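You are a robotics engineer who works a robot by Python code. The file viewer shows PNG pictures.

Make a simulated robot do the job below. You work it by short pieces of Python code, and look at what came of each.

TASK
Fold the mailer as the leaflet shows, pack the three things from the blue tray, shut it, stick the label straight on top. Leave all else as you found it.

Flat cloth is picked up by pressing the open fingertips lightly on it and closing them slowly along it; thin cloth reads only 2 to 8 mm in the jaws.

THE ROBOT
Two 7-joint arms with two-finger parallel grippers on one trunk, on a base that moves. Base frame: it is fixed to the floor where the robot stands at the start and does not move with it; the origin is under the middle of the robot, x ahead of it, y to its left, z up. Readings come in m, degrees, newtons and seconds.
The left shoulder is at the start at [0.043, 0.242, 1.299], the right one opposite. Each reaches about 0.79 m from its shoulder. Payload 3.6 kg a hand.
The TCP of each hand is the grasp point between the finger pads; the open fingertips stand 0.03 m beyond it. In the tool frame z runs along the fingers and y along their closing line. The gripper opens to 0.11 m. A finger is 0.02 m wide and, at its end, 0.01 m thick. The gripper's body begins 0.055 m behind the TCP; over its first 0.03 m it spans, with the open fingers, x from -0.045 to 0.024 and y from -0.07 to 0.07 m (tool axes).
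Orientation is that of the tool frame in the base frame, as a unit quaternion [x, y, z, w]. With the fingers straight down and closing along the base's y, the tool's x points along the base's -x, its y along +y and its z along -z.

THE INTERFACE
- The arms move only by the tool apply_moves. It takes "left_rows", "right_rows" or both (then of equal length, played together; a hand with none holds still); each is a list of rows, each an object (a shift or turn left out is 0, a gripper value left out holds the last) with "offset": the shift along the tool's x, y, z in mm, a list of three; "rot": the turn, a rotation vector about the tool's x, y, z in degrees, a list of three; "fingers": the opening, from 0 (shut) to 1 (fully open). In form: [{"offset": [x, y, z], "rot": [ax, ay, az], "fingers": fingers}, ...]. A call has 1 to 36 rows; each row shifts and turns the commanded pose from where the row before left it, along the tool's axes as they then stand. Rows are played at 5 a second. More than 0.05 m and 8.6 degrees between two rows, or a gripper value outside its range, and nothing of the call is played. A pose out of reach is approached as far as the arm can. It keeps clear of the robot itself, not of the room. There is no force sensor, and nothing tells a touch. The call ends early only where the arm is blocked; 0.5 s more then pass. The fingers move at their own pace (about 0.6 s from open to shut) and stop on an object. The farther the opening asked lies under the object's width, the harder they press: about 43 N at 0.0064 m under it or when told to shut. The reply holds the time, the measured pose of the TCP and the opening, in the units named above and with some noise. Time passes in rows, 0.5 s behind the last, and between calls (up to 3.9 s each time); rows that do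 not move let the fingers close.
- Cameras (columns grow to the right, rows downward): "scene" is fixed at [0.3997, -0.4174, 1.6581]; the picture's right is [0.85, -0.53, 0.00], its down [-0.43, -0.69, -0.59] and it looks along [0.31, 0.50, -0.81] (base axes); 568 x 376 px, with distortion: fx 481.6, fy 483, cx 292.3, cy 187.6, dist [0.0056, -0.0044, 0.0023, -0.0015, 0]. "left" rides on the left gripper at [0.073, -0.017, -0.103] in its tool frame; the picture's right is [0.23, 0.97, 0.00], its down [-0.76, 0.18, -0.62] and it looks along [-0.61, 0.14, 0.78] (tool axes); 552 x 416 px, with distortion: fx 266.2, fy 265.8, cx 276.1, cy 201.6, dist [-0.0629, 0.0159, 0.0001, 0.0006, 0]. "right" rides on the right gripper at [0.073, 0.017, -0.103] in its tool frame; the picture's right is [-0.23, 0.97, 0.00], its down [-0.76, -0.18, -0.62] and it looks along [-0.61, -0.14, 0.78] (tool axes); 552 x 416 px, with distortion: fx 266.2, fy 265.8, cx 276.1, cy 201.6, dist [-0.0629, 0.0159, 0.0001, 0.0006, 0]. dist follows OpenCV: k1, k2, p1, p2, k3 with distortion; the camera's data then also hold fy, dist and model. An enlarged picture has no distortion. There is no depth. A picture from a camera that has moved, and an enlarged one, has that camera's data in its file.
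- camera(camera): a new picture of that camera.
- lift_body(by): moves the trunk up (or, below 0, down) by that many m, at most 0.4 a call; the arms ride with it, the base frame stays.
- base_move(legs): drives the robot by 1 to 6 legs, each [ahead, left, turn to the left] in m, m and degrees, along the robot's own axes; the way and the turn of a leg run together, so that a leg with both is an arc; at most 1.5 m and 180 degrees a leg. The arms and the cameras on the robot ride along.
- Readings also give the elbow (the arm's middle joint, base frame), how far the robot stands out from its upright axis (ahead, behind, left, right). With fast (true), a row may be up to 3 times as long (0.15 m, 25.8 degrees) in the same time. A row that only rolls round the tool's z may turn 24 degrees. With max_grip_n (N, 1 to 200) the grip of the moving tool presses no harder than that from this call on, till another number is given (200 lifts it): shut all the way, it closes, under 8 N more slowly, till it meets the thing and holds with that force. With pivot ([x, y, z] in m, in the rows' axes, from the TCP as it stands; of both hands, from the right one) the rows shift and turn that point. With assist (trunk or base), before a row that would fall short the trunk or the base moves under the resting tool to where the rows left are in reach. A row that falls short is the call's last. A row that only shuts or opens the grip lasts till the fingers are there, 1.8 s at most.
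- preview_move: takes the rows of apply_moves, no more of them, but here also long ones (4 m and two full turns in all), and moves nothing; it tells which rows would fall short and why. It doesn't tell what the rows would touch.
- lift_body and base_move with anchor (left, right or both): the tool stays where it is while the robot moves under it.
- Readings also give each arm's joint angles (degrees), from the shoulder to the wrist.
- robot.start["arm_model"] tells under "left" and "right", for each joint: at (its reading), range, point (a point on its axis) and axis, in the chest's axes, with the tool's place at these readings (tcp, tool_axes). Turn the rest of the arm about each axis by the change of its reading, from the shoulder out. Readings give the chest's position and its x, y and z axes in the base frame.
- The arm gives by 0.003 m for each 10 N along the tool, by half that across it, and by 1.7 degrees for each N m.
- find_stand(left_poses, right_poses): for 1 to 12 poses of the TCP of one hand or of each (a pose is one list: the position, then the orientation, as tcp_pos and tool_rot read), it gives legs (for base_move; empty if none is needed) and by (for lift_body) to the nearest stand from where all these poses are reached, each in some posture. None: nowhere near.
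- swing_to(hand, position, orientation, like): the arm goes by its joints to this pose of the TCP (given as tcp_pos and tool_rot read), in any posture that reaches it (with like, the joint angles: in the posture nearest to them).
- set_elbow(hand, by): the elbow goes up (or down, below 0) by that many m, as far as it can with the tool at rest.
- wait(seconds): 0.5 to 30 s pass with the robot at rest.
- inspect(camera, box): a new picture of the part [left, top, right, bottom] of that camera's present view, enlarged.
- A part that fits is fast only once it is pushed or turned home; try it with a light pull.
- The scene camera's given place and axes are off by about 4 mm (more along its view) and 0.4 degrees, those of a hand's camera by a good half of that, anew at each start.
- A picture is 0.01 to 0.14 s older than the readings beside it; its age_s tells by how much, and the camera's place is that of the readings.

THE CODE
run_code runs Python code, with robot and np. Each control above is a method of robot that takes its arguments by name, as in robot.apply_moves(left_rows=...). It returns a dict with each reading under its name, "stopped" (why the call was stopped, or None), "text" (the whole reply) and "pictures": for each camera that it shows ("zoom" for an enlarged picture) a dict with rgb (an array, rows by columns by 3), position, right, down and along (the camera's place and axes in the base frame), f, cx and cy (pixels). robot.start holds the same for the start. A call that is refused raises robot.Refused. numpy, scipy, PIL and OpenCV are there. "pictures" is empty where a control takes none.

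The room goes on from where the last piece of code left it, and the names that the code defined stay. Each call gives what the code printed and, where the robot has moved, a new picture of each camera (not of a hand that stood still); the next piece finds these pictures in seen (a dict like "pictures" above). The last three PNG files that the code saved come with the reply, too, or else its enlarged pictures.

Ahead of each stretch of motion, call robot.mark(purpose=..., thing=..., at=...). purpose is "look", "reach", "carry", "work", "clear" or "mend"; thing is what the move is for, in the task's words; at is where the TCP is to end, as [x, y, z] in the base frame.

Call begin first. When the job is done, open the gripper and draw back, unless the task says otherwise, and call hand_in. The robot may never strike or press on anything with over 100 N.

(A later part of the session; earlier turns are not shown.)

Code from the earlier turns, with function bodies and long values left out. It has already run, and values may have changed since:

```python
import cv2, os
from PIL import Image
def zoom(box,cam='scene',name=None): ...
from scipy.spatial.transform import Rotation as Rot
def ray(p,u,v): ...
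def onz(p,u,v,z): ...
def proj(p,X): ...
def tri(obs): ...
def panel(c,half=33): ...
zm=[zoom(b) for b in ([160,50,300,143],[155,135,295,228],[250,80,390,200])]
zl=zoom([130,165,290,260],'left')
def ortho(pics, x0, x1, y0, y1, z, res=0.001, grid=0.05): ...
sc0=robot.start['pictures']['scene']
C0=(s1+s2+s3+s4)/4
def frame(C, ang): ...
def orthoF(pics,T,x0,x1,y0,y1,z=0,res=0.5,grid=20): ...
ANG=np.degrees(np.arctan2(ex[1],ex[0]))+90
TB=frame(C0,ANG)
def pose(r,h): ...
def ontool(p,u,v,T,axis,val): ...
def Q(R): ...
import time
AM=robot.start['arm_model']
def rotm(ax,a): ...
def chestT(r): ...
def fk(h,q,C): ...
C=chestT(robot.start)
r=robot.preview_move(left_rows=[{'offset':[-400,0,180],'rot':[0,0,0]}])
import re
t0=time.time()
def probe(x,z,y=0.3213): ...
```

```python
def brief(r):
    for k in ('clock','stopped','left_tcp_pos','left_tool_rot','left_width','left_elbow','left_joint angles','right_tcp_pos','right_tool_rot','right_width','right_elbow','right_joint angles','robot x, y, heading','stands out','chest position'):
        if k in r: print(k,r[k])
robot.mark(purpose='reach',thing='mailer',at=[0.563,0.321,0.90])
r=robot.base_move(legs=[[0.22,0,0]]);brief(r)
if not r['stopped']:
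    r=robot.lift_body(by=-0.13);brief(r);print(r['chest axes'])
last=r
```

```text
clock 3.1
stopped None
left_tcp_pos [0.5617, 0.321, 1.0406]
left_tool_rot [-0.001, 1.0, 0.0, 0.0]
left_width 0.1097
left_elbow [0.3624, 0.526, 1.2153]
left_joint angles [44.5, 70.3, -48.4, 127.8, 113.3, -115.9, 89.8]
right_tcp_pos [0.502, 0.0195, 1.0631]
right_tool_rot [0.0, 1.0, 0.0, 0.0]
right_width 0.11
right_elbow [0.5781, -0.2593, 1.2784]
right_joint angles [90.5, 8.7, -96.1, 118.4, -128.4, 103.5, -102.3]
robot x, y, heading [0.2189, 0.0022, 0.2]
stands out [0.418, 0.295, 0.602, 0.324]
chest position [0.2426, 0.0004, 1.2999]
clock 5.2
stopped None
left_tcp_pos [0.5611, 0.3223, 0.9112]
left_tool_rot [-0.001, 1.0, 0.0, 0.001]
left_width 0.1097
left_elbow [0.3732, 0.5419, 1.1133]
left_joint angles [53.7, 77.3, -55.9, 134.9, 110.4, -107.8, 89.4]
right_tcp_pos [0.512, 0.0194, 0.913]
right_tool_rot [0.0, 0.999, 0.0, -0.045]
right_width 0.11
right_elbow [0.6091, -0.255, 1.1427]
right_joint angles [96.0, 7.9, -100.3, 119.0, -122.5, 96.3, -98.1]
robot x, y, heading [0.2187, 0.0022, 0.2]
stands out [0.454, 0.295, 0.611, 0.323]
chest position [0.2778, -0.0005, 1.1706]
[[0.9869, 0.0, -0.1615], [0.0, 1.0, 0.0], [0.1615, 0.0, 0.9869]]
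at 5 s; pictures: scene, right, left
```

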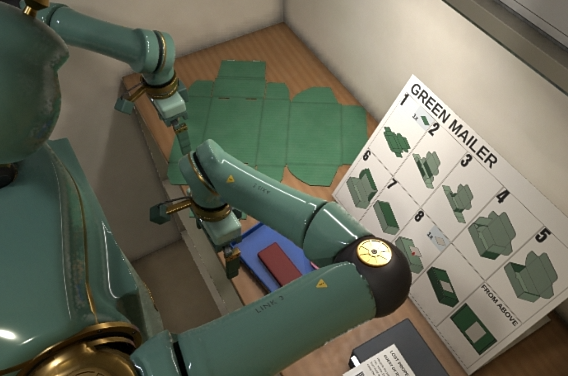

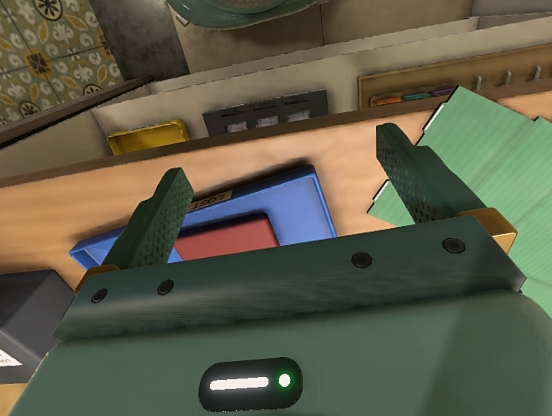

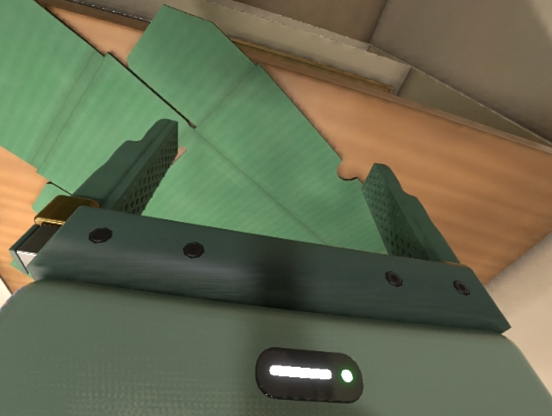

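```python
S1=dict(seen)
g=zoom([100,40,230,170])
e1=zoom([300,130,400,205],'left')
e2=zoom([90,0,290,150],'left')
```

```text
at 5 s; pictures: 064_zoom.png, 065_zoom.png, 066_zoom.png
```

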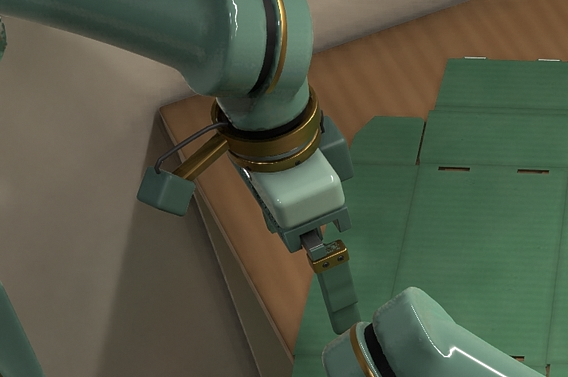

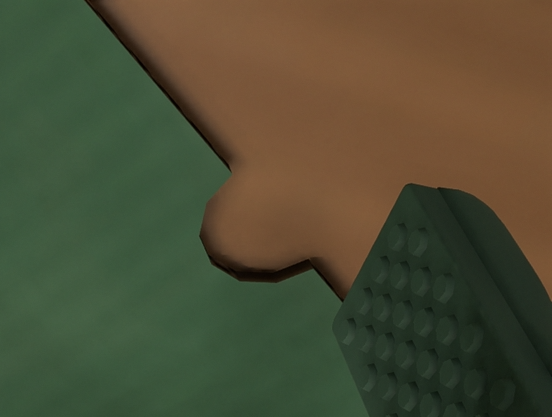

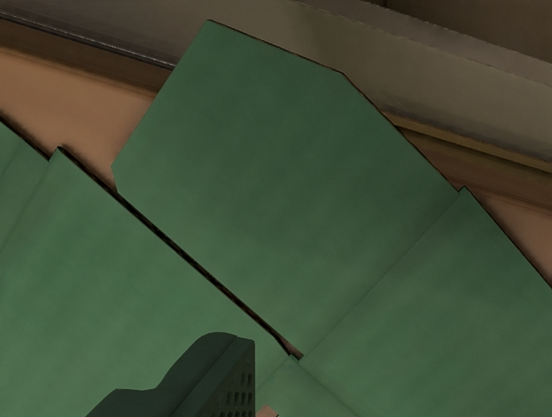

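```python
def toB(X,T=None):
    T=TB if T is None else T
    return (np.array(X)-T[:3,3])@T[:3,:3]*1000
def fromB(x,T=None):
    T=TB if T is None else T
    return T[:3,:3]@(np.array(x,float)/1000)+T[:3,3]
for obs in ([(e2,209,20),(zl,237,111)],[(e2,341,73),(zl,301,126)],[(e2,302,359),(zl,276,240)],[(e2,59,149),(zl,152,156)],[(e2,465,187),(zl,370,170)]):
    X,e=tri(obs);print(X,np.round(e,4),toB(X).round(1))
print('with scene')
for obs in ([(e2,209,20),(zm[1],65,199)],[(e2,341,73),(zm[1],49,159)],[(e2,302,359),(zm[1],169,116)],[(e2,59,149),(zm[1],150,217)]):
    X,e=tri(obs);print(X,np.round(e,4),toB(X).round(1))
# thickness at notch corner
top=onz(e1,314,269,0.831)
for t in (0.0015,0.002,0.003): print(t,proj(e1,top-[0,0,t]))
a=orthoF([S1['left'],e2],TB,-60,260,-150,80,0,0.4);b=orthoF([S1['right']],TB,-60,260,-150,80,0,0.4)
Image.fromarray(np.vstack([a,b])).save('top.png')
```

```text
[0.5067 0.2443 0.8314] [0.0005 0.0005] [ 158.6 -110.9    0.4]
[0.51   0.2713 0.829 ] [0.0001 0.0001] [ 134.6 -123.6   -2. ]
[0.5793 0.2658 0.8292] [0.0002 0.0002] [ 99.6 -63.4  -1.8]
[0.539  0.2096 0.8318] [0.0004 0.0004] [168.7 -64.6   0.8]
[0.5257 0.3028 0.8308] [0.0006 0.0006] [  99.6 -128.6   -0.2]
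with scene
[0.5053 0.2425 0.8271] [0.0019 0.0019] [ 160.9 -111.1   -3.9]
[0.5084 0.271  0.8281] [0.0017 0.0017] [ 135.7 -124.8   -2.9]
[0.5766 0.2651 0.8286] [0.0028 0.0028] [101.8 -65.2  -2.4]
[0.5382 0.2074 0.8284] [0.0019 0.0019] [171.  -64.   -2.6]
0.0015 [[311.6616 263.5799]]
0.002 [[310.8827 261.7806]]
0.003 [[309.3332 258.2011]]
at 5 s; pictures: top.png
```

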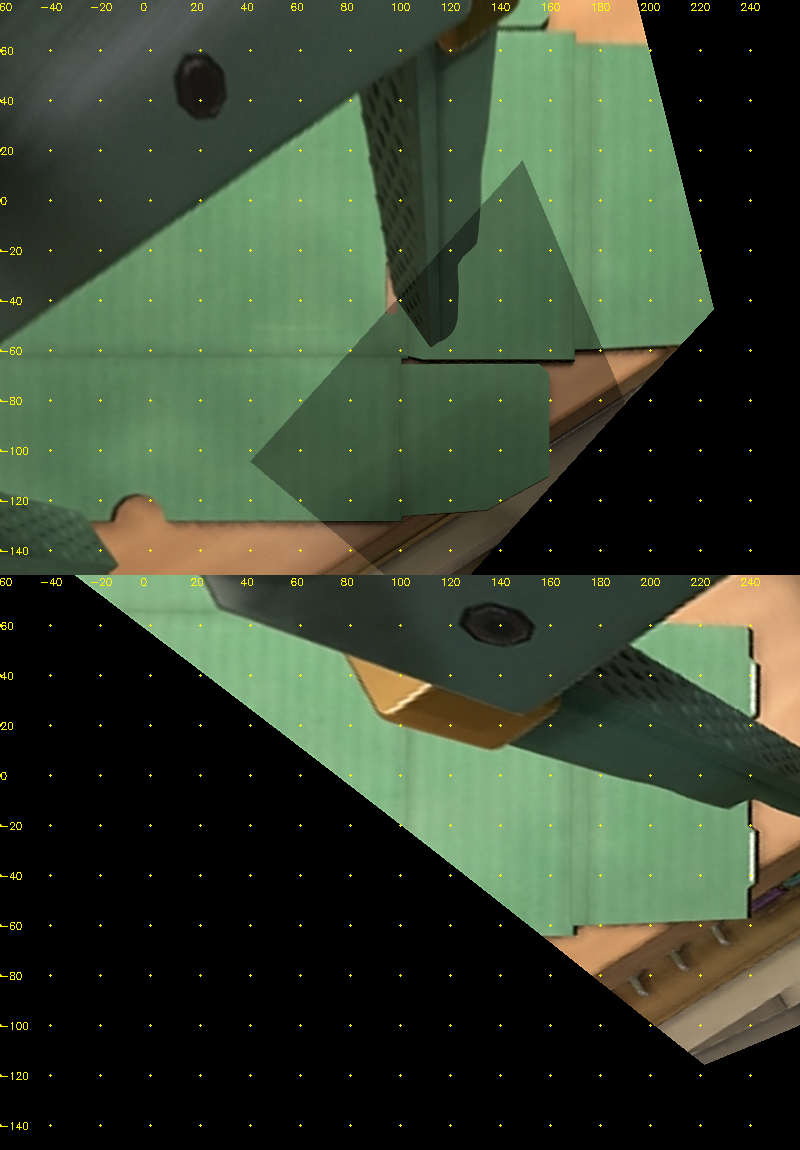

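```python
c1=zoom([140,105,220,165],'left');c2=zoom([145,155,225,215],'right');c3=zoom([350,112,430,172],'right')
```

```text
at 5 s; pictures: 067_zoom.png, 068_zoom.png, 069_zoom.png
```

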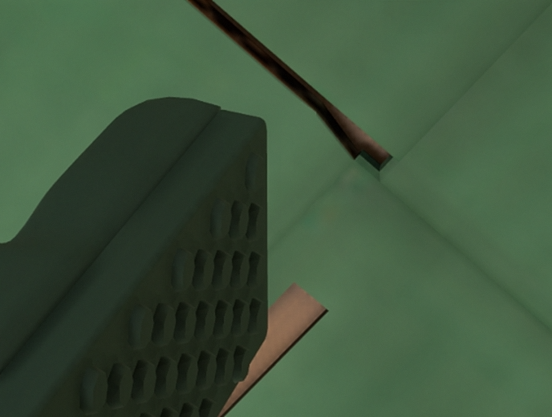

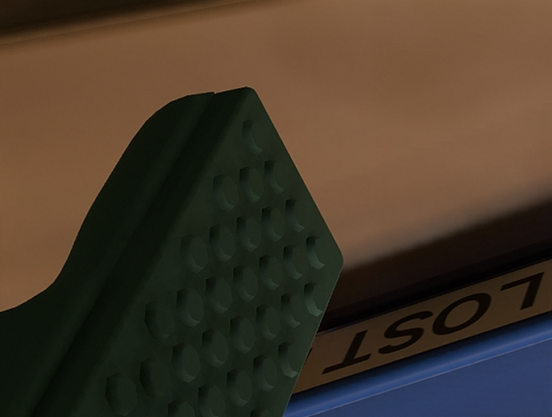

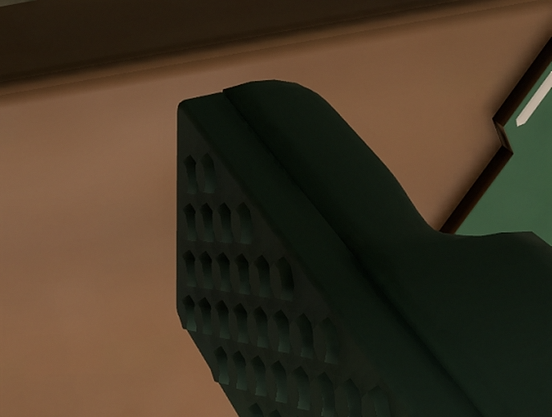

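```python
from scipy.optimize import least_squares
def camoff(h,obs,w):
    T=pose(last,h)
    def res(x):
        o=[]
        for p,u,v,sx,sy in obs:
            q=dict(p);q['position']=np.array(p['position'])+T[:3,:3]@x[:3]/1000
            P=T[:3,:3]@np.array([sx*x[3],sy*w/2*1000,30])/1000+T[:3,3]
            o+=list((proj(q,P)[0]-[u,v])/p['f']*150)
        return o
    s=least_squares(res,[0,0,0,10.]);return s.x,np.round(s.fun,2)
print(camoff('left',[(c1,267,118,1,-1),(c1,267,338,-1,-1),(e1,408,181,1,1),(e1,332,325,-1,1)],0.1097))
print(camoff('right',[(c2,254,86,1,-1),(c2,344,262,-1,-1),(c3,177,100,1,1),(c3,177,316,-1,1)],0.11))
for h in ('left','right'):
    T=pose(last,h);p=S1[h];print(h,T[:3,:3].T@(p['position']-T[:3,3]),T[:3,:3].T@p['along'])
```

```text
(array([-0.2585, -0.4905,  1.2416,  9.5995]), array([ 0.06, -0.23,  0.05, -0.34, -0.02,  0.27, -0.11,  0.35]))
(array([ 1.6507, -1.6621,  1.3245,  9.6592]), array([-0.15, -0.12,  0.13, -0.05,  0.07,  0.16, -0.04, -0.02]))
left [ 0.0716 -0.0169 -0.1033] [-0.6062  0.1409  0.7827]
right [ 0.0729  0.0181 -0.1034] [-0.6076 -0.1406  0.7817]
at 5 s; pictures: none, as the robot has not moved
```

```python
for i in range(4):
    r=robot.camera(camera='left');p=r['pictures']['left']
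    print([k for k in r.keys()] if i==0 else '',p['position'],p['along'],r.get('left_tcp_pos'))
print(S1['left']['position'],e1['position'],e2['position'],c1['position'])
print(S1['right']['position'],c2['position'],c3['position'])
C=chestT(last)
for h in ('left','right'):
    T,pts,axs=fk(h,last[h+'_joint angles'],C);print(T[:3,3],last[h+'_tcp_pos'])
```

```text
['stopped', 'text', 'taken', 'pictures'] [0.4893 0.3053 1.0144] [ 0.6075  0.1421 -0.7815] None
 [0.4893 0.3053 1.0144] [ 0.6075  0.1421 -0.7815] None
 [0.4893 0.3053 1.0144] [ 0.6075  0.1421 -0.7815] None
 [0.4893 0.3053 1.0144] [ 0.6075  0.1421 -0.7815] None
[0.4893 0.3053 1.0144] [0.4893 0.3053 1.0144] [0.4893 0.3053 1.0144] [0.4893 0.3053 1.0144]
[0.4487 0.0375 1.0225] [0.4487 0.0375 1.0225] [0.4487 0.0375 1.0225]
[0.5626 0.3211 0.9104] [0.5611, 0.3223, 0.9112]
[0.5129 0.0182 0.9121] [0.512, 0.0194, 0.913]
at 5 s; pictures: none, as the robot has not moved
```

```python
import itertools
CAMFIX={'left':np.array([-1.7,-0.4,0.9]),'right':np.array([1.5,-0.6,0.9])}
def camaxes_tool(h):
    T=pose(robot.start,h);p=robot.start['pictures'][h]
    return T[:3,:3].T@np.array([p['right'],p['down'],p['along']]).T
CAX={h:camaxes_tool(h) for h in ('left','right')}
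def fix(p,h):
    if h=='scene': return p
    q=dict(p);Rt=np.array([p['right'],p['down'],p['along']]).T@np.linalg.inv(CAX[h])
    q['position']=np.array(p['position'])+Rt@CAMFIX[h]/1000;return q
def Z(box,cam='scene'):
    return fix(robot.inspect(camera=cam,box=[int(b) for b in box])['pictures']['zoom'],cam)
def CAM(cam): return fix(robot.camera(camera=cam)['pictures'][cam],cam)
def gboxes(h,w):
    w=w*110/2;s=-1 if h=='left' else 1
    B={}
    for sg,n in ((1,'+'),(-1,'-')):
        ys=lambda a,b:sorted([sg*a,sg*b])
        B['tip'+n]=[(-10,10),ys(w,w+10),(3,30)]
        B['fin'+n]=[(-10,10),ys(w,w+15),(-42,3)]
        B['car'+n]=[(-12,12),ys(w-2,w+17),(-55,-42)]
    B['rail']=[(-24,24),(-60,60),(-68,-55)]
    B['body']=[(-24,24),(-58,58),(-112,-68)]
    B['dark']=[(-46,-24),(-30,30),(-108,-62)]
    B['wrist']=[(-38,38),(-38,38),(-225,-112)]
    B['cam']=[(62,100),sorted([s*-2,s*42]),(-130,-92)]
    B['arm']=[(30,70),sorted([0,s*25]),(-132,-112)]
    return B
def corners(b): return np.array(list(itertools.product(*b)),float)
EDG=[(0,1),(0,2),(0,4),(1,3),(1,5),(2,3),(2,6),(3,7),(4,5),(4,6),(5,7),(6,7)]
def drawg(img,p,h,T,w,col=(255,255,0)):
    for n,b in gboxes(h,w).items():
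        uv=proj(p,corners(b)/1000@T[:3,:3].T+T[:3,3])
        for i,j in EDG: cv2.line(img,tuple(np.round(uv[i]).astype(int)),tuple(np.round(uv[j]).astype(int)),col,1,cv2.LINE_AA)
    return img
im=g['rgb'].copy();drawg(im,g,'left',pose(last,'left'),1)
g2=Z([130,150,290,290]);im2=g2['rgb'].copy();drawg(im2,g2,'right',pose(last,'right'),1)
Image.fromarray(np.vstack([np.hstack([im,g['rgb']]),np.hstack([im2,g2['rgb']])[:377]])).save('a.png')
```

```text
at 5 s; pictures: a.png
```

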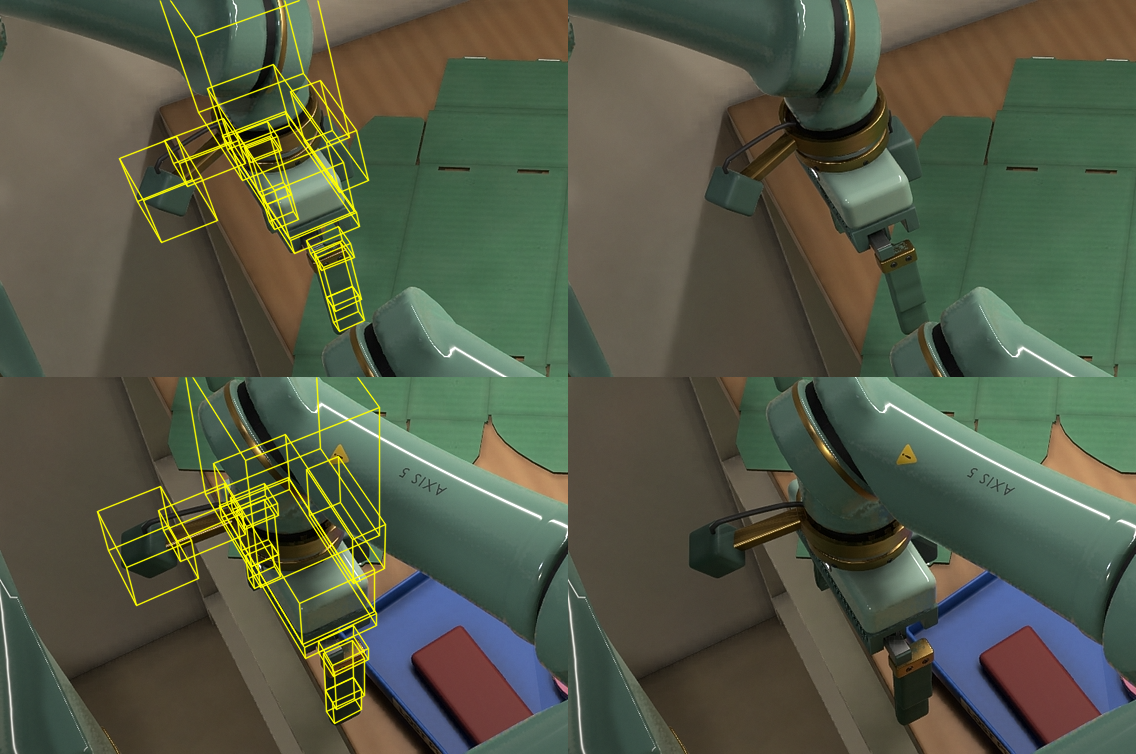

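```python
TH=2.3
def Tr(x,y,z):
    T=np.eye(4);T[:3,3]=[x,y,z];return T
def RT(ax,deg):
    T=np.eye(4);T[:3,:3]=rotm(ax,np.radians(deg));return T
AX,AY,AZ=[1,0,0],[0,1,0],[0,0,1]
A0=dict(front=0,back=0,lid=0,tuck=0,efR=0,efL=0,ebR=0,ebL=0,dR=0,dL=0,oR=0,oL=0,sR=0,sL=0,iR=0,iL=0)
def panels(a):
    a={**A0,**a};P={}
    B=Tr(0,0,TH/2)
    P['base']=(B,[(-107.5,-64),(107.5,-64),(107.5,64),(-107.5,64)])
    F=B@Tr(0,-64,0)@RT(AX,-a['front']);P['front']=(F,[(-105,0),(105,0),(105,-65.5),(10,-65.5),(7,-58.5),(0,-55.5),(-7,-58.5),(-10,-65.5),(-105,-65.5)])
    K=B@Tr(0,64,0)@RT(AX,a['back']);P['back']=(K,[(-105,0),(105,0),(105,66),(-105,66)])
    Ld=K@Tr(0,66,0)@RT(AX,a['lid']);P['lid']=(Ld,[(-97,0),(97,0),(97,124.5),(-97,124.5)])
    P['tuck']=(Ld@Tr(0,124.5,0)@RT(AX,a['tuck']),[(-92.5,0),(92.5,0),(92.5,37),(86,52.5),(70.5,59),(-70.5,59),(-86,52.5),(-92.5,37)])
    ear=[(0,2.5),(56,2.5),(60,6),(60,47),(35,61.5),(0,64)]
    dust=[(0,3),(12,5),(26,14),(41,30),(57,55),(57,97),(0,117)]
    for s,n in ((1,'R'),(-1,'L')):
        P['ef'+n]=(F@Tr(s*105,0,0)@RT(AY,-s*a['ef'+n]),[(s*x,-y) for x,y in ear])
        P['eb'+n]=(K@Tr(s*105,0,0)@RT(AY,-s*a['eb'+n]),[(s*x,y) for x,y in ear])
        P['d'+n]=(Ld@Tr(s*97,0,0)@RT(AY,-s*a['d'+n]),[(s*x,y) for x,y in dust])
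        O=B@Tr(s*107.5,0,0)@RT(AY,-s*a['o'+n]);P['o'+n]=(O,[(0,-65),(s*67,-65),(s*67,65),(0,65)])
        S=O@Tr(s*67,0,0)@RT(AY,-s*a['s'+n]);P['s'+n]=(S,[(0,-61),(s*6,-61),(s*6,61),(0,61)])
        I=S@Tr(s*6,0,0)@RT(AY,-s*a['i'+n]);P['i'+n]=(I,[(s*x,y) for x,y in [(0,-61),(64,-58.5),(64,-45),(67.5,-43),(67.5,-23),(64,-21),(64,21),(67.5,23),(67.5,43),(64,45),(64,58.5),(0,61)]])
    return P
def ppt(a,name,x,y,z=0):
    return (panels(a)[name][0]@np.array([x,y,z,1.]))[:3]
def drawm(img,p,a,T=None,col=(255,60,255),zo=0,only=None):
    T=TB if T is None else T
    for n,(M,poly) in panels(a).items():
        if only and n not in only: continue
        X=np.array([(M@np.array([x,y,zo,1.]))[:3] for x,y in poly]);X=np.vstack([X,X[:1]])
        Xs=np.vstack([np.linspace(X[i],X[i+1],12) for i in range(len(X)-1)])/1000@T[:3,:3].T+T[:3,3]
        dep=(Xs-p['position'])@np.array(p['along']);uv=proj(p,Xs)
        c=(Xs-p['position']);tn=np.hypot(c@np.array(p['right']),c@np.array(p['down']))/np.maximum(dep,1e-6)
        for i in range(len(uv)-1):
            if dep[i]>0.02 and dep[i+1]>0.02 and tn[i]<1.6 and tn[i+1]<1.6:
                cv2.line(img,tuple(np.round(uv[i]*8).astype(int)),tuple(np.round(uv[i+1]*8).astype(int)),col,1,cv2.LINE_AA,3)
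    return img
def up(p,k=2):
    q=dict(p);q['rgb']=cv2.resize(p['rgb'],None,fx=k,fy=k,interpolation=cv2.INTER_CUBIC)
    q['f']=p['f']*k
    if 'fy' in p:q['fy']=p['fy']*k
    q['cx']=(p['cx']+.5)*k-.5;q['cy']=(p['cy']+.5)*k-.5;return q
def fitpose(obs,a,T0,free=(),fitz=False,fitp=True,pr=True):
    # obs: (pic,u,v,panel,x,y,z)
    ang0=np.degrees(np.arctan2(T0[1,1],T0[0,1]))
    def un(x):
        T=frame(T0[:3,3]+np.array([x[0],x[1],x[3] if fitz else 0])/1000,ang0+x[2]) if fitp else T0
        return T,{**a,**{n:x[4+i] for i,n in enumerate(free)}}
    def res(x):
        T,aa=un(x);o=[]
        for p,u,v,n,px,py,pz in obs:
            X=fromB(ppt(aa,n,px,py,pz),T);d=(X-p['position'])@np.array(p['along'])
            o+=list((proj(p,X)[0]-[u,v])/p['f']*d*1000)
        return o+list(np.array(x[:4])*1e-3)
    s=least_squares(res,[0,0,0,0]+[a.get(n,0) for n in free]);T,aa=un(s.x)
    if pr: print('d',s.x[:4].round(2),'C',T[:3,3].round(4),'ang',round(ang0+s.x[2],2),{n:round(aa[n],1) for n in free},'res',np.round(s.fun[:-4],1))
    return T,aa
E1,E2,C1=fix(e1,'left'),fix(e2,'left'),fix(c1,'left')
TB0=frame([*C0[:2],0.828],ANG)
t=TH/2
obs=[(E2,209,20,'efR',60,-47,t),(E2,341,73,'efR',35,-61.5,t),(E2,465,187,'front',105,-65.5,t),(E2,59,149,'oR',67,-65,t),(E1,231,172,'front',10,-65.5,t),(E1,314,269,'front',-10,-65.5,t),(C1,392,166,'efR',0,-2.5,t)]
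TB,_=fitpose(obs,{},TB0,fitz=True)
ims=[]
for h in ('left','right'):
    p=up(fix(S1[h],h));ims.append(drawm(p['rgb'].copy(),p,{},zo=t))
Image.fromarray(ims[0]).save('a.png');Image.fromarray(ims[1]).save('b.png')
```

```text
d [ 5.78  3.35 -0.02  0.04] C [0.6939 0.315  0.828 ] ang -34.68 {} res [-0.9  0.1  0.2 -0.4  0.5  0.5  0.   0.1  0.7  0.8 -0.8 -0.8  0.4 -0.3]
at 5 s; pictures: a.png, b.png
```

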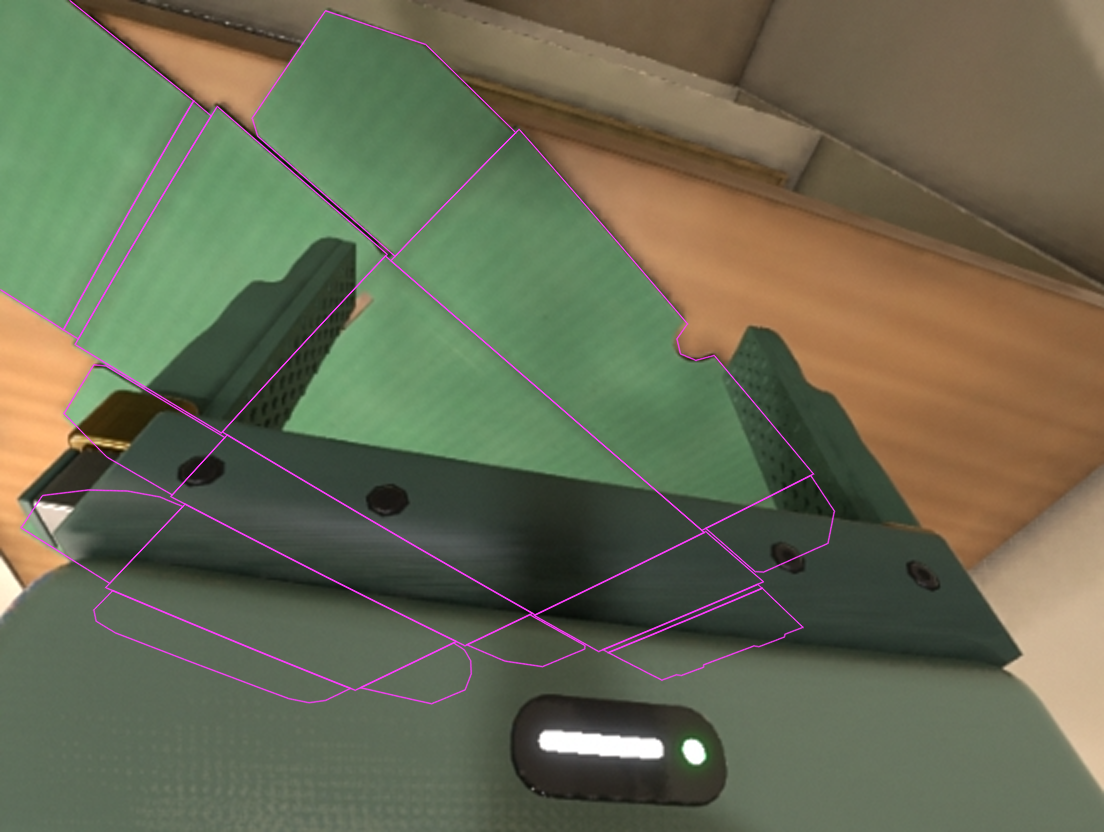

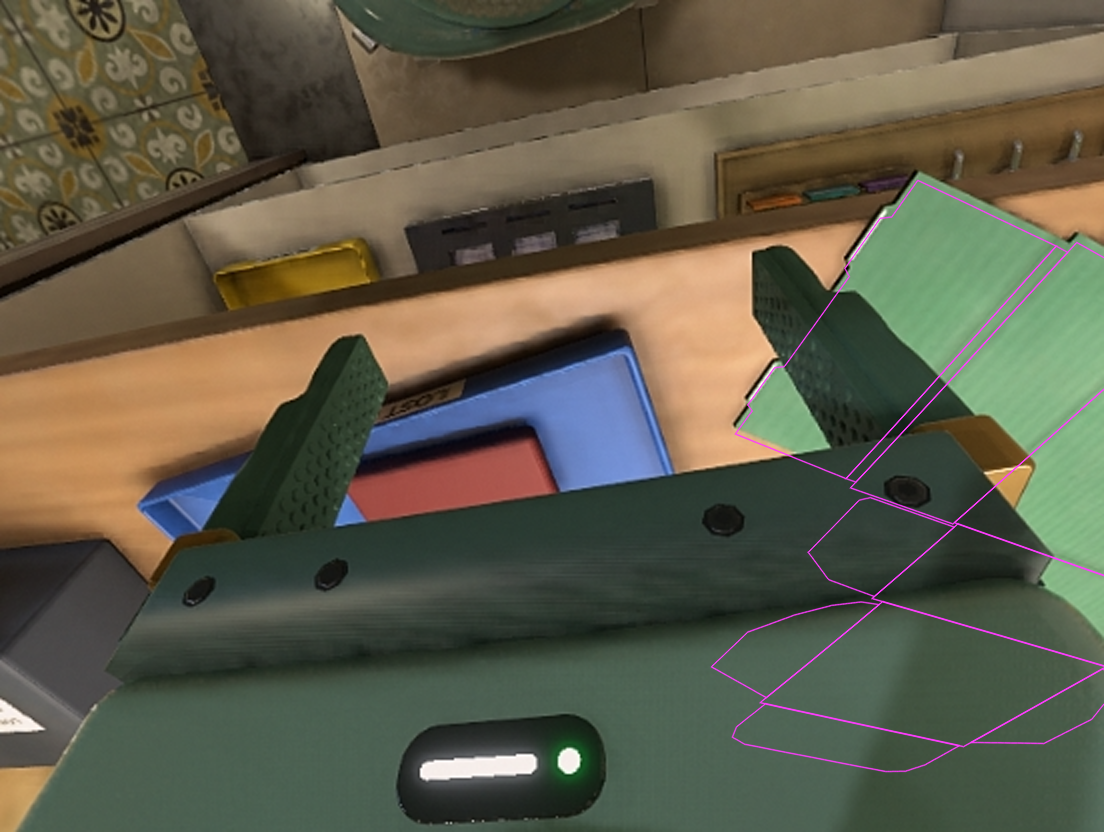

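```python
from scipy.interpolate import PchipInterpolator
from scipy.spatial.transform import RotationSpline, Slerp
SCFIX=np.array([0.0045,0.004,-0.0007])
_fix0=fix
def fix(p,h):
    if h=='scene':
        q=dict(p);q['position']=np.array(p['position'])+SCFIX;return q
    return _fix0(p,h)
SC0=fix(sc0,'scene')
bl=onz(SC0,332,194,0.83);br=onz(SC0,469,375,0.83);e=(br-bl)/np.linalg.norm(br-bl)
o,d=ray(SC0,412,75);tl=o+d*((bl-o)@e)/(d@e)
print('leaflet',bl,br,tl,toB(bl).round(),toB(tl).round())
NOM={'left':np.array([0.073,-0.017,-0.103]),'right':np.array([0.073,0.017,-0.103])}
def est(r,h,pic=None):
    T=pose(r,h);F=fk(h,r[h+'_joint angles'],chestT(r))[0]
    ps=[T[:3,3],F[:3,3]];Rs=[T[:3,:3],F[:3,:3]]
    if pic is not None:
        Rt=Rot.from_matrix(np.array([pic['right'],pic['down'],pic['along']]).T@np.linalg.inv(CAX[h])).as_matrix()
        ps.append(np.array(pic['position'])-Rt@NOM[h]);Rs.append(Rt)
    E=np.eye(4);E[:3,3]=np.mean(ps,0);E[:3,:3]=Rot.from_matrix(Rs).mean().as_matrix();return E
CMD={h:est(last,h,S1[h]) for h in ('left','right')};FING={'left':1.0,'right':1.0}
print(CMD)
def ori(d,cam,T=None):
    T=TB if T is None else T
    z=np.array(d,float);z/=np.linalg.norm(z);x=np.array(cam,float);x=x-z*(x@z);x/=np.linalg.norm(x)
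    return T[:3,:3]@np.array([x,np.cross(z,x),z]).T
def tp(p,R,pt=(0,0,30),T=None):
    M=np.eye(4);M[:3,:3]=R;M[:3,3]=fromB(p,T)-R@np.array(pt,float)/1000;return M
def press(M,F):
    # shift the aim so that the arm pushes with force F (base axes, N)
    M=M.copy();R=M[:3,:3];M[:3,3]+=R@(np.array([0.00015,0.00015,0.0003])*(R.T@np.array(F,float)));return M
def tipB(M,pt=(0,0,30)): return toB(M[:3,:3]@np.array(pt,float)/1000+M[:3,3])
def dist2(A,B): return np.linalg.norm(A[:3,3]-B[:3,3])*1000,np.degrees(Rot.from_matrix(A[:3,:3].T@B[:3,:3]).magnitude())
def path(h,keys,v=35,w=7.5,start=None,f0=None,pt=(0,0,30),smooth=True):
    # keys: M or (M,fingers) or (M,fingers,n rows); returns list of (M,fingers)
    Ms=[CMD[h] if start is None else start];fs=[FING[h] if f0 is None else f0];ts=[0]
    for k in keys:
        if not isinstance(k,tuple):k=(k,)
        M=k[0];f=k[1] if len(k)>1 and k[1] is not None else fs[-1]
        dd,da=dist2(Ms[-1],M);n=k[2] if len(k)>2 else max(1,int(np.ceil(max(dd/v,da/w)-1e-6)))
        Ms.append(M);fs.append(f);ts.append(ts[-1]+n)
    pt=np.array(pt,float)/1000
    P=np.array([M[:3,3]+M[:3,:3]@pt for M in Ms]);tt=np.arange(1,ts[-1]+1)
    Pi=PchipInterpolator(ts,P)(tt) if (smooth and len(Ms)>2) else np.array([np.interp(tt,ts,P[:,i]) for i in range(3)]).T
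    Ri=Slerp(ts,Rot.from_matrix([M[:3,:3] for M in Ms]))(tt).as_matrix();fi=np.interp(tt,ts,fs)
    out=[]
    for p,R,f in zip(Pi,Ri,fi):
        M=np.eye(4);M[:3,:3]=R;M[:3,3]=p-R@pt;out.append((M,float(f)))
    return out
def rows(h,seq,start=None):
    A=CMD[h] if start is None else start;out=[]
    for M,f in seq:
        out.append({'offset':[float(x) for x in A[:3,:3].T@(M[:3,3]-A[:3,3])*1000],'rot':[float(x) for x in np.degrees(Rot.from_matrix(A[:3,:3].T@M[:3,:3]).as_rotvec())],'fingers':float(np.clip(f,0,1))});A=M
    return out
def padseq(L,R):
    if L and R:
        n=max(len(L),len(R));L=L+[L[-1]]*(n-len(L));R=R+[R[-1]]*(n-len(R))
    return L,R
def kw(L,R):
    L,R=padseq(L,R);k={}
    if L:k['left_rows']=rows('left',L)
    if R:k['right_rows']=rows('right',R)
    return k
def prev(L=None,R=None):
    k=kw(L,R)
    for n,v in k.items(): print(n,len(v),'max step',round(max(np.linalg.norm(x['offset']) for x in v),1),round(max(np.linalg.norm(x['rot']) for x in v),1))
    k={n:v[:36] for n,v in k.items()}
    print(robot.preview_move(**k)['text'])
def status(r):
    for h in ('left','right'):
        E=est(r,h);print(h,'tip',tipB(E).round(1),'aim',tipB(CMD[h]).round(1),'drot',np.degrees(TB[:3,:3].T@Rot.from_matrix(E[:3,:3]@CMD[h][:3,:3].T).as_rotvec()).round(1),'w',r[h+'_width'],'elbow',r[h+'_elbow'],'q',r[h+'_joint angles'])
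    print('t',r['clock'],'stopped',r['stopped'],'chest',r['chest position'],'out',r['stands out'])
def go(L=None,R=None,quiet=False,**opt):
    global last
    L,R=padseq(L,R);n=len(L or R)
    for i in range(0,n,36):
        l=L[i:i+36] if L else None;rr=R[i:i+36] if R else None
        r=robot.apply_moves(**kw(l,rr),**opt);last=r
        for h,s in (('left',l),('right',rr)):
            if s: CMD[h]=s[-1][0].copy();FING[h]=s[-1][1]
        if r['stopped'] or 'short' in r['text']:
            print('!!',r['text']);break
    if not quiet: status(r)
    return r
def mark(purpose,thing,M): robot.mark(purpose=purpose,thing=thing,at=[float(x) for x in M[:3,3]])
sd=lambda a:np.sin(np.radians(a));cd=lambda a:np.cos(np.radians(a))
RL=ori([0,sd(30),-cd(30)],[0,-1,0])
RR=ori([0,0,-1],[1,0,0])
L=path('left',[(tp([0,-35,25],RL,(10,0,30)),0.9,8),(tp([0,-25,7],RL,(10,0,30)),0.9,2)])
R=path('right',[(tp([195,150,55],RR,(-10,0,30)),0.0,8),(tp([162,194,14],RR,(-10,0,30)),0.0,3)])
prev(L,R)
```

```text
leaflet [0.7847 0.0409 0.83  ] [ 0.7696 -0.3801  0.83  ] [0.9316 0.0356 1.089 ] [174. 231.   2.] [ 95. 354. 261.]
{'left': array([[-1.    , -0.0018,  0.0015,  0.562 ],
       [-0.0018,  1.    , -0.0003,  0.3219],
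       [-0.0015, -0.0003, -1.    ,  0.911 ],
       [ 0.    ,  0.    ,  0.    ,  1.    ]]), 'right': array([[-0.996 , -0.0017, -0.0896,  0.5124],
       [-0.0017,  1.    , -0.0006,  0.0194],
       [ 0.0896, -0.0004, -0.996 ,  0.9128],
       [ 0.    ,  0.    ,  0.    ,  1.    ]])}
left_rows 11 max step 19.0 5.7
right_rows 11 max step 28.3 6.9
right hand would fall short: row 8, 9, 10, 11 (row 8: joint 7 at its end (1 is at the shoulder); short by 0.018 m and 6.0 degrees; another posture of the arm reaches the last pose; with assist the robot looks for a place from which the rows are in reach)
at 5 s; pictures: scene
```

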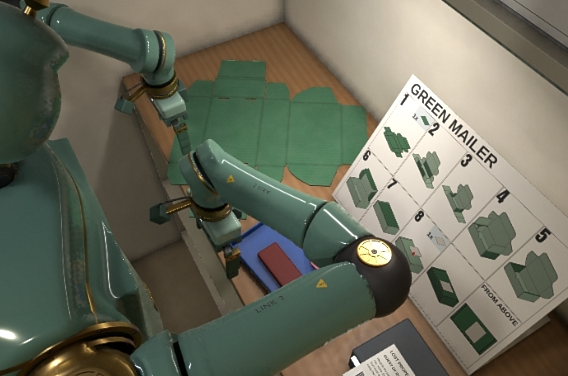

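```python
RR=ori([0,0,-1],[-1,0,0])
L=path('left',[(tp([0,-35,25],RL,(10,0,30)),0.9,11),(tp([0,-25,6],RL,(10,0,30)),0.9,3)])
R=path('right',[(tp([185,165,50],ori([0,0,-1],[-1,-0.15,0]),(10,0,30)),0.0,14),(tp([162,194,12],RR,(10,0,30)),0.0,3)])
prev(L,R)
```

```text
left_rows 17 max step 14.1 4.1
right_rows 17 max step 19.9 8.3
every row is in reach
at 5 s; pictures: scene
```

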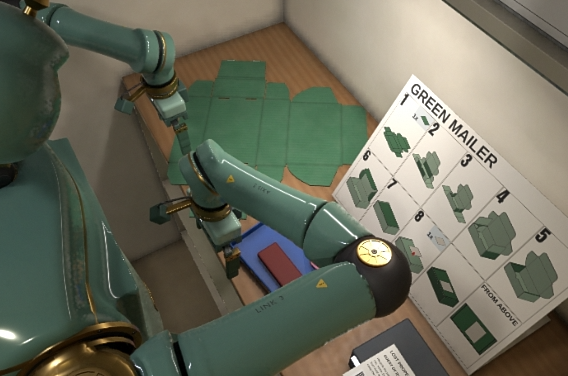

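```python
mark('reach','mailer',R[-1][0])
r=go(L,R)
```

```text
left tip [  1.5 -16.5   9.9] aim [  0.  -16.3  11. ] drot [-0.1  0.  -0.1] w 0.0989 elbow [0.3572, 0.544, 1.0998] q [38.7, 78.0, -50.3, 119.4, 82.3, -56.0, 20.8]
right tip [174.9 194.3  10.8] aim [172. 194.  12.] drot [-0.2  0.1 -0.3] w 0.0 elbow [0.5972, -0.1769, 1.0912] q [85.3, -6.1, -88.3, 55.7, -135.0, 102.1, -24.6]
t 9.1 stopped None chest [0.2774, -0.0004, 1.1692] out [0.618, 0.295, 0.613, 0.3]
at 9 s; pictures: scene, right, left
```

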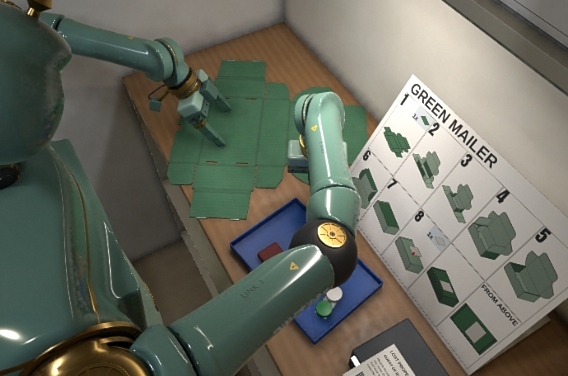

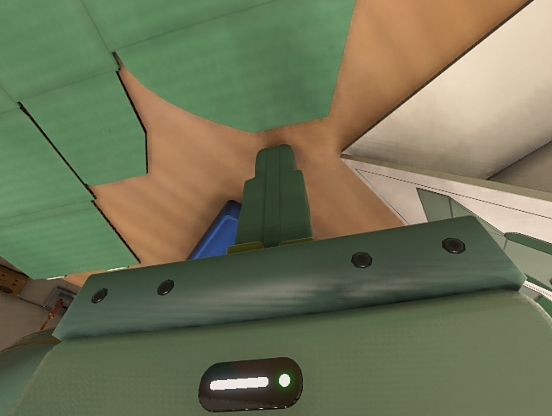

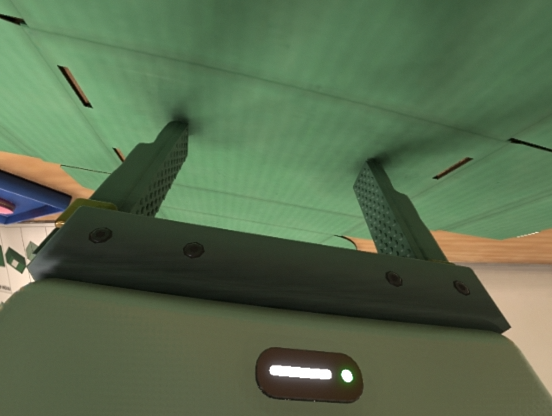

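```python
A={}
def show(cams,a=None,k=2,zo=TH/2,names=('a.png','b.png','c.png'),T=None):
    out=[]
    for c,n in zip(cams,names):
        p=up(CAM(c),k) if isinstance(c,str) else c
        Image.fromarray(drawm(p['rgb'].copy(),p,A if a is None else a,T=T,zo=zo)).save(n);out.append(p)
    return out
def toolfromcam(p,h):
    # tool pose that goes with a (fixed) hand picture
    Rt=Rot.from_matrix(np.array([p['right'],p['down'],p['along']]).T@np.linalg.inv(CAX[h])).as_matrix()
    M=np.eye(4);M[:3,:3]=Rt;M[:3,3]=p['position']-Rt@(NOM[h]+CAMFIX[h]/1000);return M
zz=Z([215,90,355,195],'right')
ps=show(['left','right',zz])
for h,p in zip(('left','right'),ps): print(h,tipB(toolfromcam(p,h)).round(1),tipB(pose(last,h)).round(1),tipB(fk(h,last[h+'_joint angles'],chestT(last))[0]).round(1))
print(last['robot x, y, heading'])
```

```text
left [ -0.8 -16.2  10. ] [  1.5 -16.5   9.2] [  1.5 -16.5  10.7]
right [173.7 193.8  10.1] [174.1 195.2  10.8] [175.7 193.5  10.8]
[0.2188, 0.0022, 0.2]
at 9 s; pictures: a.png, b.png, c.png
```

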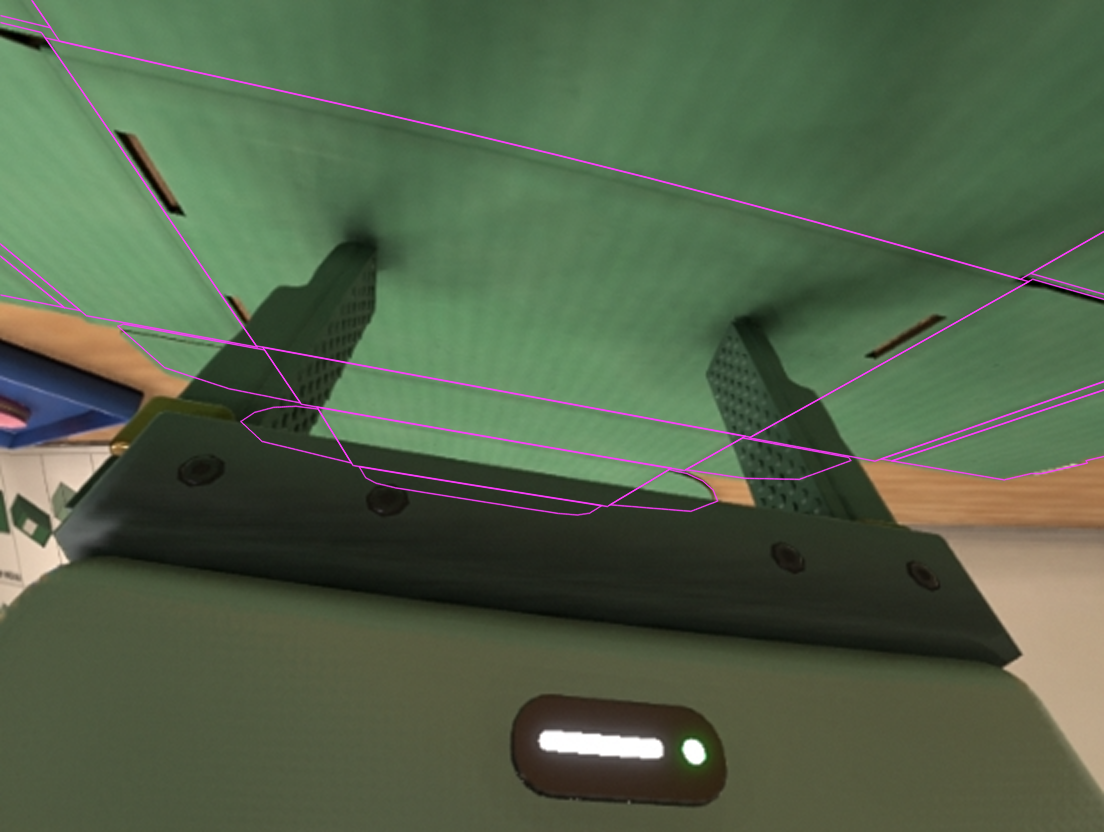

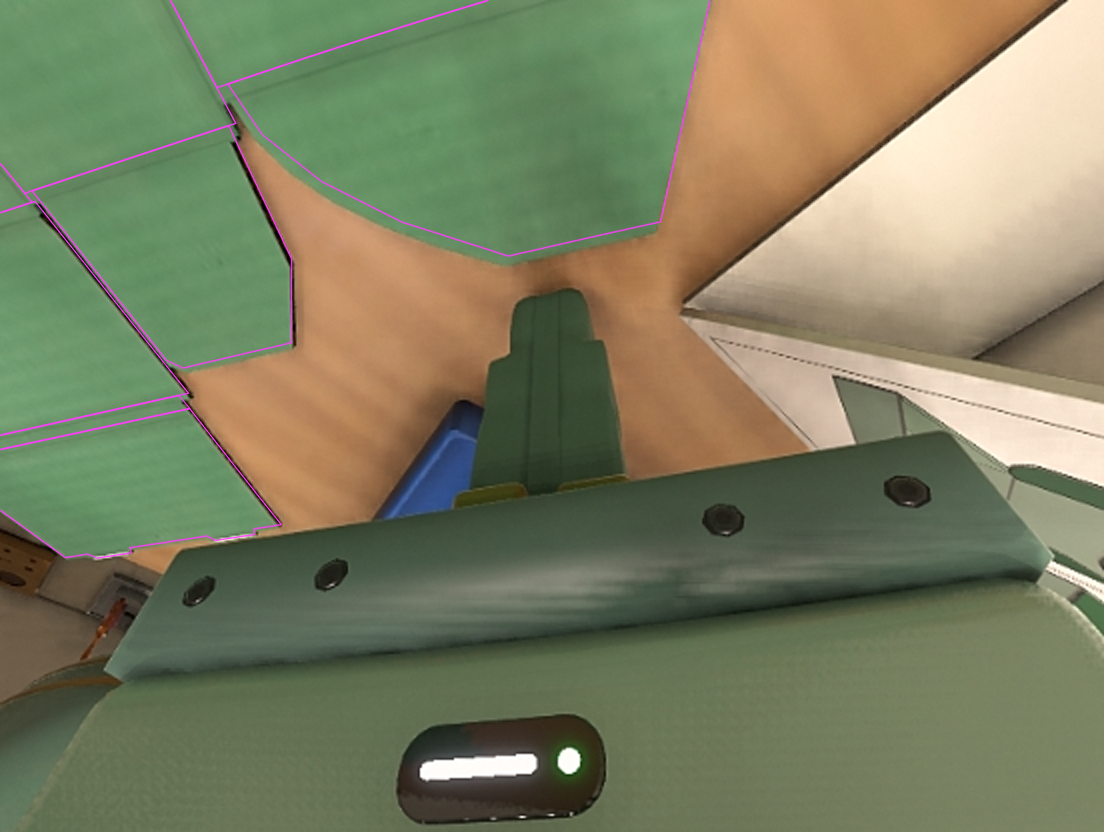

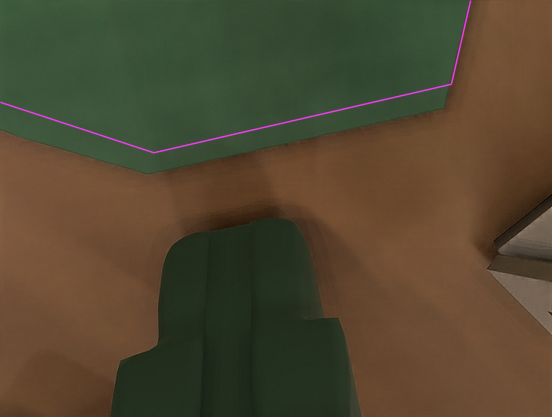

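```python
pl,pr_=ps[0],ps[1]
obs=[(zz,147,173,'dR',57,55,t),(zz,444,109,'dR',57,97,t),(pr_,291,262,'ebR',35,61.5,t),(pr_,293,347,'ebR',60,47,t),(pr_,36,206,'oR',0,65,t),(pr_,187,399,'oR',67,65,t),(pr_,279,527,'iR',64,58.5,t),(pr_,238,139,'back',105,66,t)]
TR_,_=fitpose(obs,{},TB,fitz=True)
obs=[(pl,115,132,'base',103.5,-46.5,t),(pl,185,215,'base',99,-20,t),(pl,944,316,'base',-103.5,-46.5,t),(pl,866,356,'base',-99,-20,t),(pl,717,500,'dL',57,55,t),(pl,1026,281,'efL',0,-2.5,t)]
TL_,_=fitpose(obs,{},TB,fitz=True)
print(toB(TR_[:3,3]),toB(TL_[:3,3]))
```

```text
d [-0.65 -0.95 -0.52 -0.21] C [0.6933 0.3141 0.8278] ang -35.2 {} res [ 0.4 -0.1 -0.2 -0.1  0.1  1.2 -0.7  0.4  0.3  0.5  0.2 -0.6 -0.2 -0.
 -0.1 -1.3]
d [-8.57 -1.1  20.89 10.8 ] C [0.6853 0.3139 0.8388] ang -13.79 {} res [ -1.7  27.8   3.5  24.7  13.3 -16.7  13.6 -12.2 -36.1  -3.4  12.4 -21.6]
[ 1.1578  0.0048 -0.2088] [ 5.7777 -6.4225 10.8042]
at 9 s; pictures: none, as the robot has not moved
```

```python
PX=(10,0,30)
def stickR(tilt,yaw=0):
    # tool leaning to +X (points to -X) by tilt from vertical, camera on top; yaw about Z
    Rz=rotm(AZ,np.radians(yaw))
    return ori(Rz@np.array([-sd(tilt),0,-cd(tilt)]),Rz@np.array([-cd(tilt),0,sd(tilt)]))
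ML=press(tp([0,-25,3.3],RL,PX),[0,0,-18])
L=path('left',[(ML,0.9,3)])
R=path('right',[(tp([159,197,0.3],stickR(-2),PX),0.0,3)])
mark('work','mailer: hold the base, fingertip to the edge of the lid',R[-1][0])
r=go(L,R)
zz=Z([215,90,355,195],'right');print(tipB(toolfromcam(zz,'right'),PX))
```

```text
left tip [  0.5 -16.7   9.9] aim [  0.  -15.2   3.6] drot [ 0.2  0.1 -0.1] w 0.0989 elbow [0.3564, 0.5417, 1.0965] q [38.4, 77.9, -50.3, 119.0, 82.1, -55.4, 20.4]
right tip [170.7 196.6   2.6] aim [169.  197.    0.6] drot [-0.1  0.3 -0.3] w 0.0 elbow [0.5882, -0.158, 1.09] q [85.1, -9.8, -89.4, 47.9, -134.1, 102.1, -28.3]
t 10.1 stopped None chest [0.2769, 0.0004, 1.1705] out [0.624, 0.295, 0.612, 0.304]
[161.5775 196.4264   1.441 ]
at 10 s; pictures: scene, right, 085_zoom.png
```

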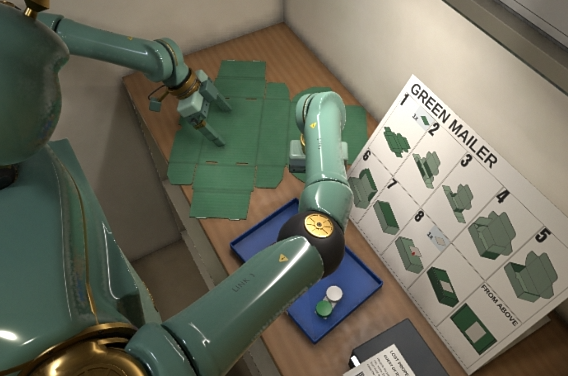

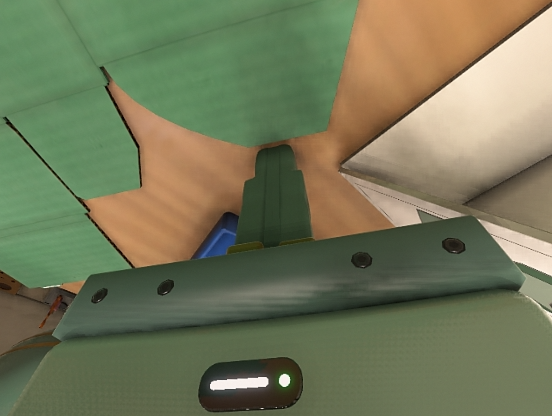

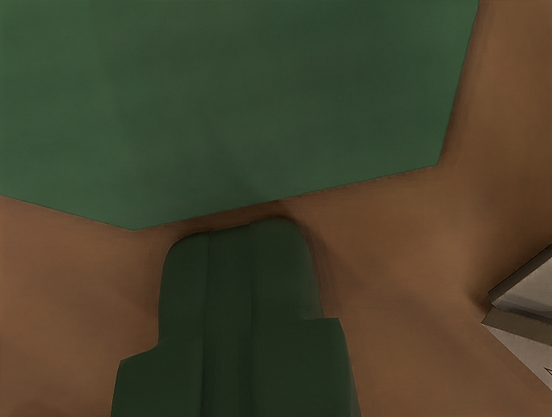

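```python
TB[2,3]+=0.0023
CAMFIX['left'][2]=-0.5;CAMFIX['right'][2]=-0.5;SCFIX[2]=0.001
R=path('right',[(tp([153.2,197,-0.8],stickR(-2),PX),0.0,2),(tp([152.2,196.5,5],stickR(0),PX),0.0,1),(tp([150.3,196,12],stickR(6),PX),0.0,1),(tp([147.5,195.5,19],stickR(14),PX),0.0,1)])
mark('work','mailer: lift the lid and back wall',R[-1][0])
r=go(None,R)
zz=Z([215,90,355,195],'right');print(tipB(toolfromcam(zz,'right'),PX))
z2=Z([260,340-260,400,200]);lz=CAM('left');Image.fromarray(up(lz)['rgb']).save('a.png');Image.fromarray(zz['rgb']).save('b.png')
```

```text
left tip [  0.4 -16.4   7. ] aim [  0.  -15.2   1.3] drot [ 0.3 -0.   0.2] w 0.0988 elbow [0.3564, 0.5417, 1.0965] q [38.4, 77.9, -50.3, 119.2, 81.8, -55.4, 21.0]
right tip [157.5 197.1  17.3] aim [157.2 195.5  16.6] drot [ 0.3  0.2 -0.2] w 0.0 elbow [0.5963, -0.2243, 1.0706] q [81.4, 2.1, -83.1, 69.8, -138.8, 90.1, -14.6]
t 11.6 stopped None chest [0.2768, -0.0002, 1.1684] out [0.606, 0.295, 0.613, 0.3]
[146.8649 195.7454  20.9783]
at 12 s; pictures: scene, right, a.png, b.png
```

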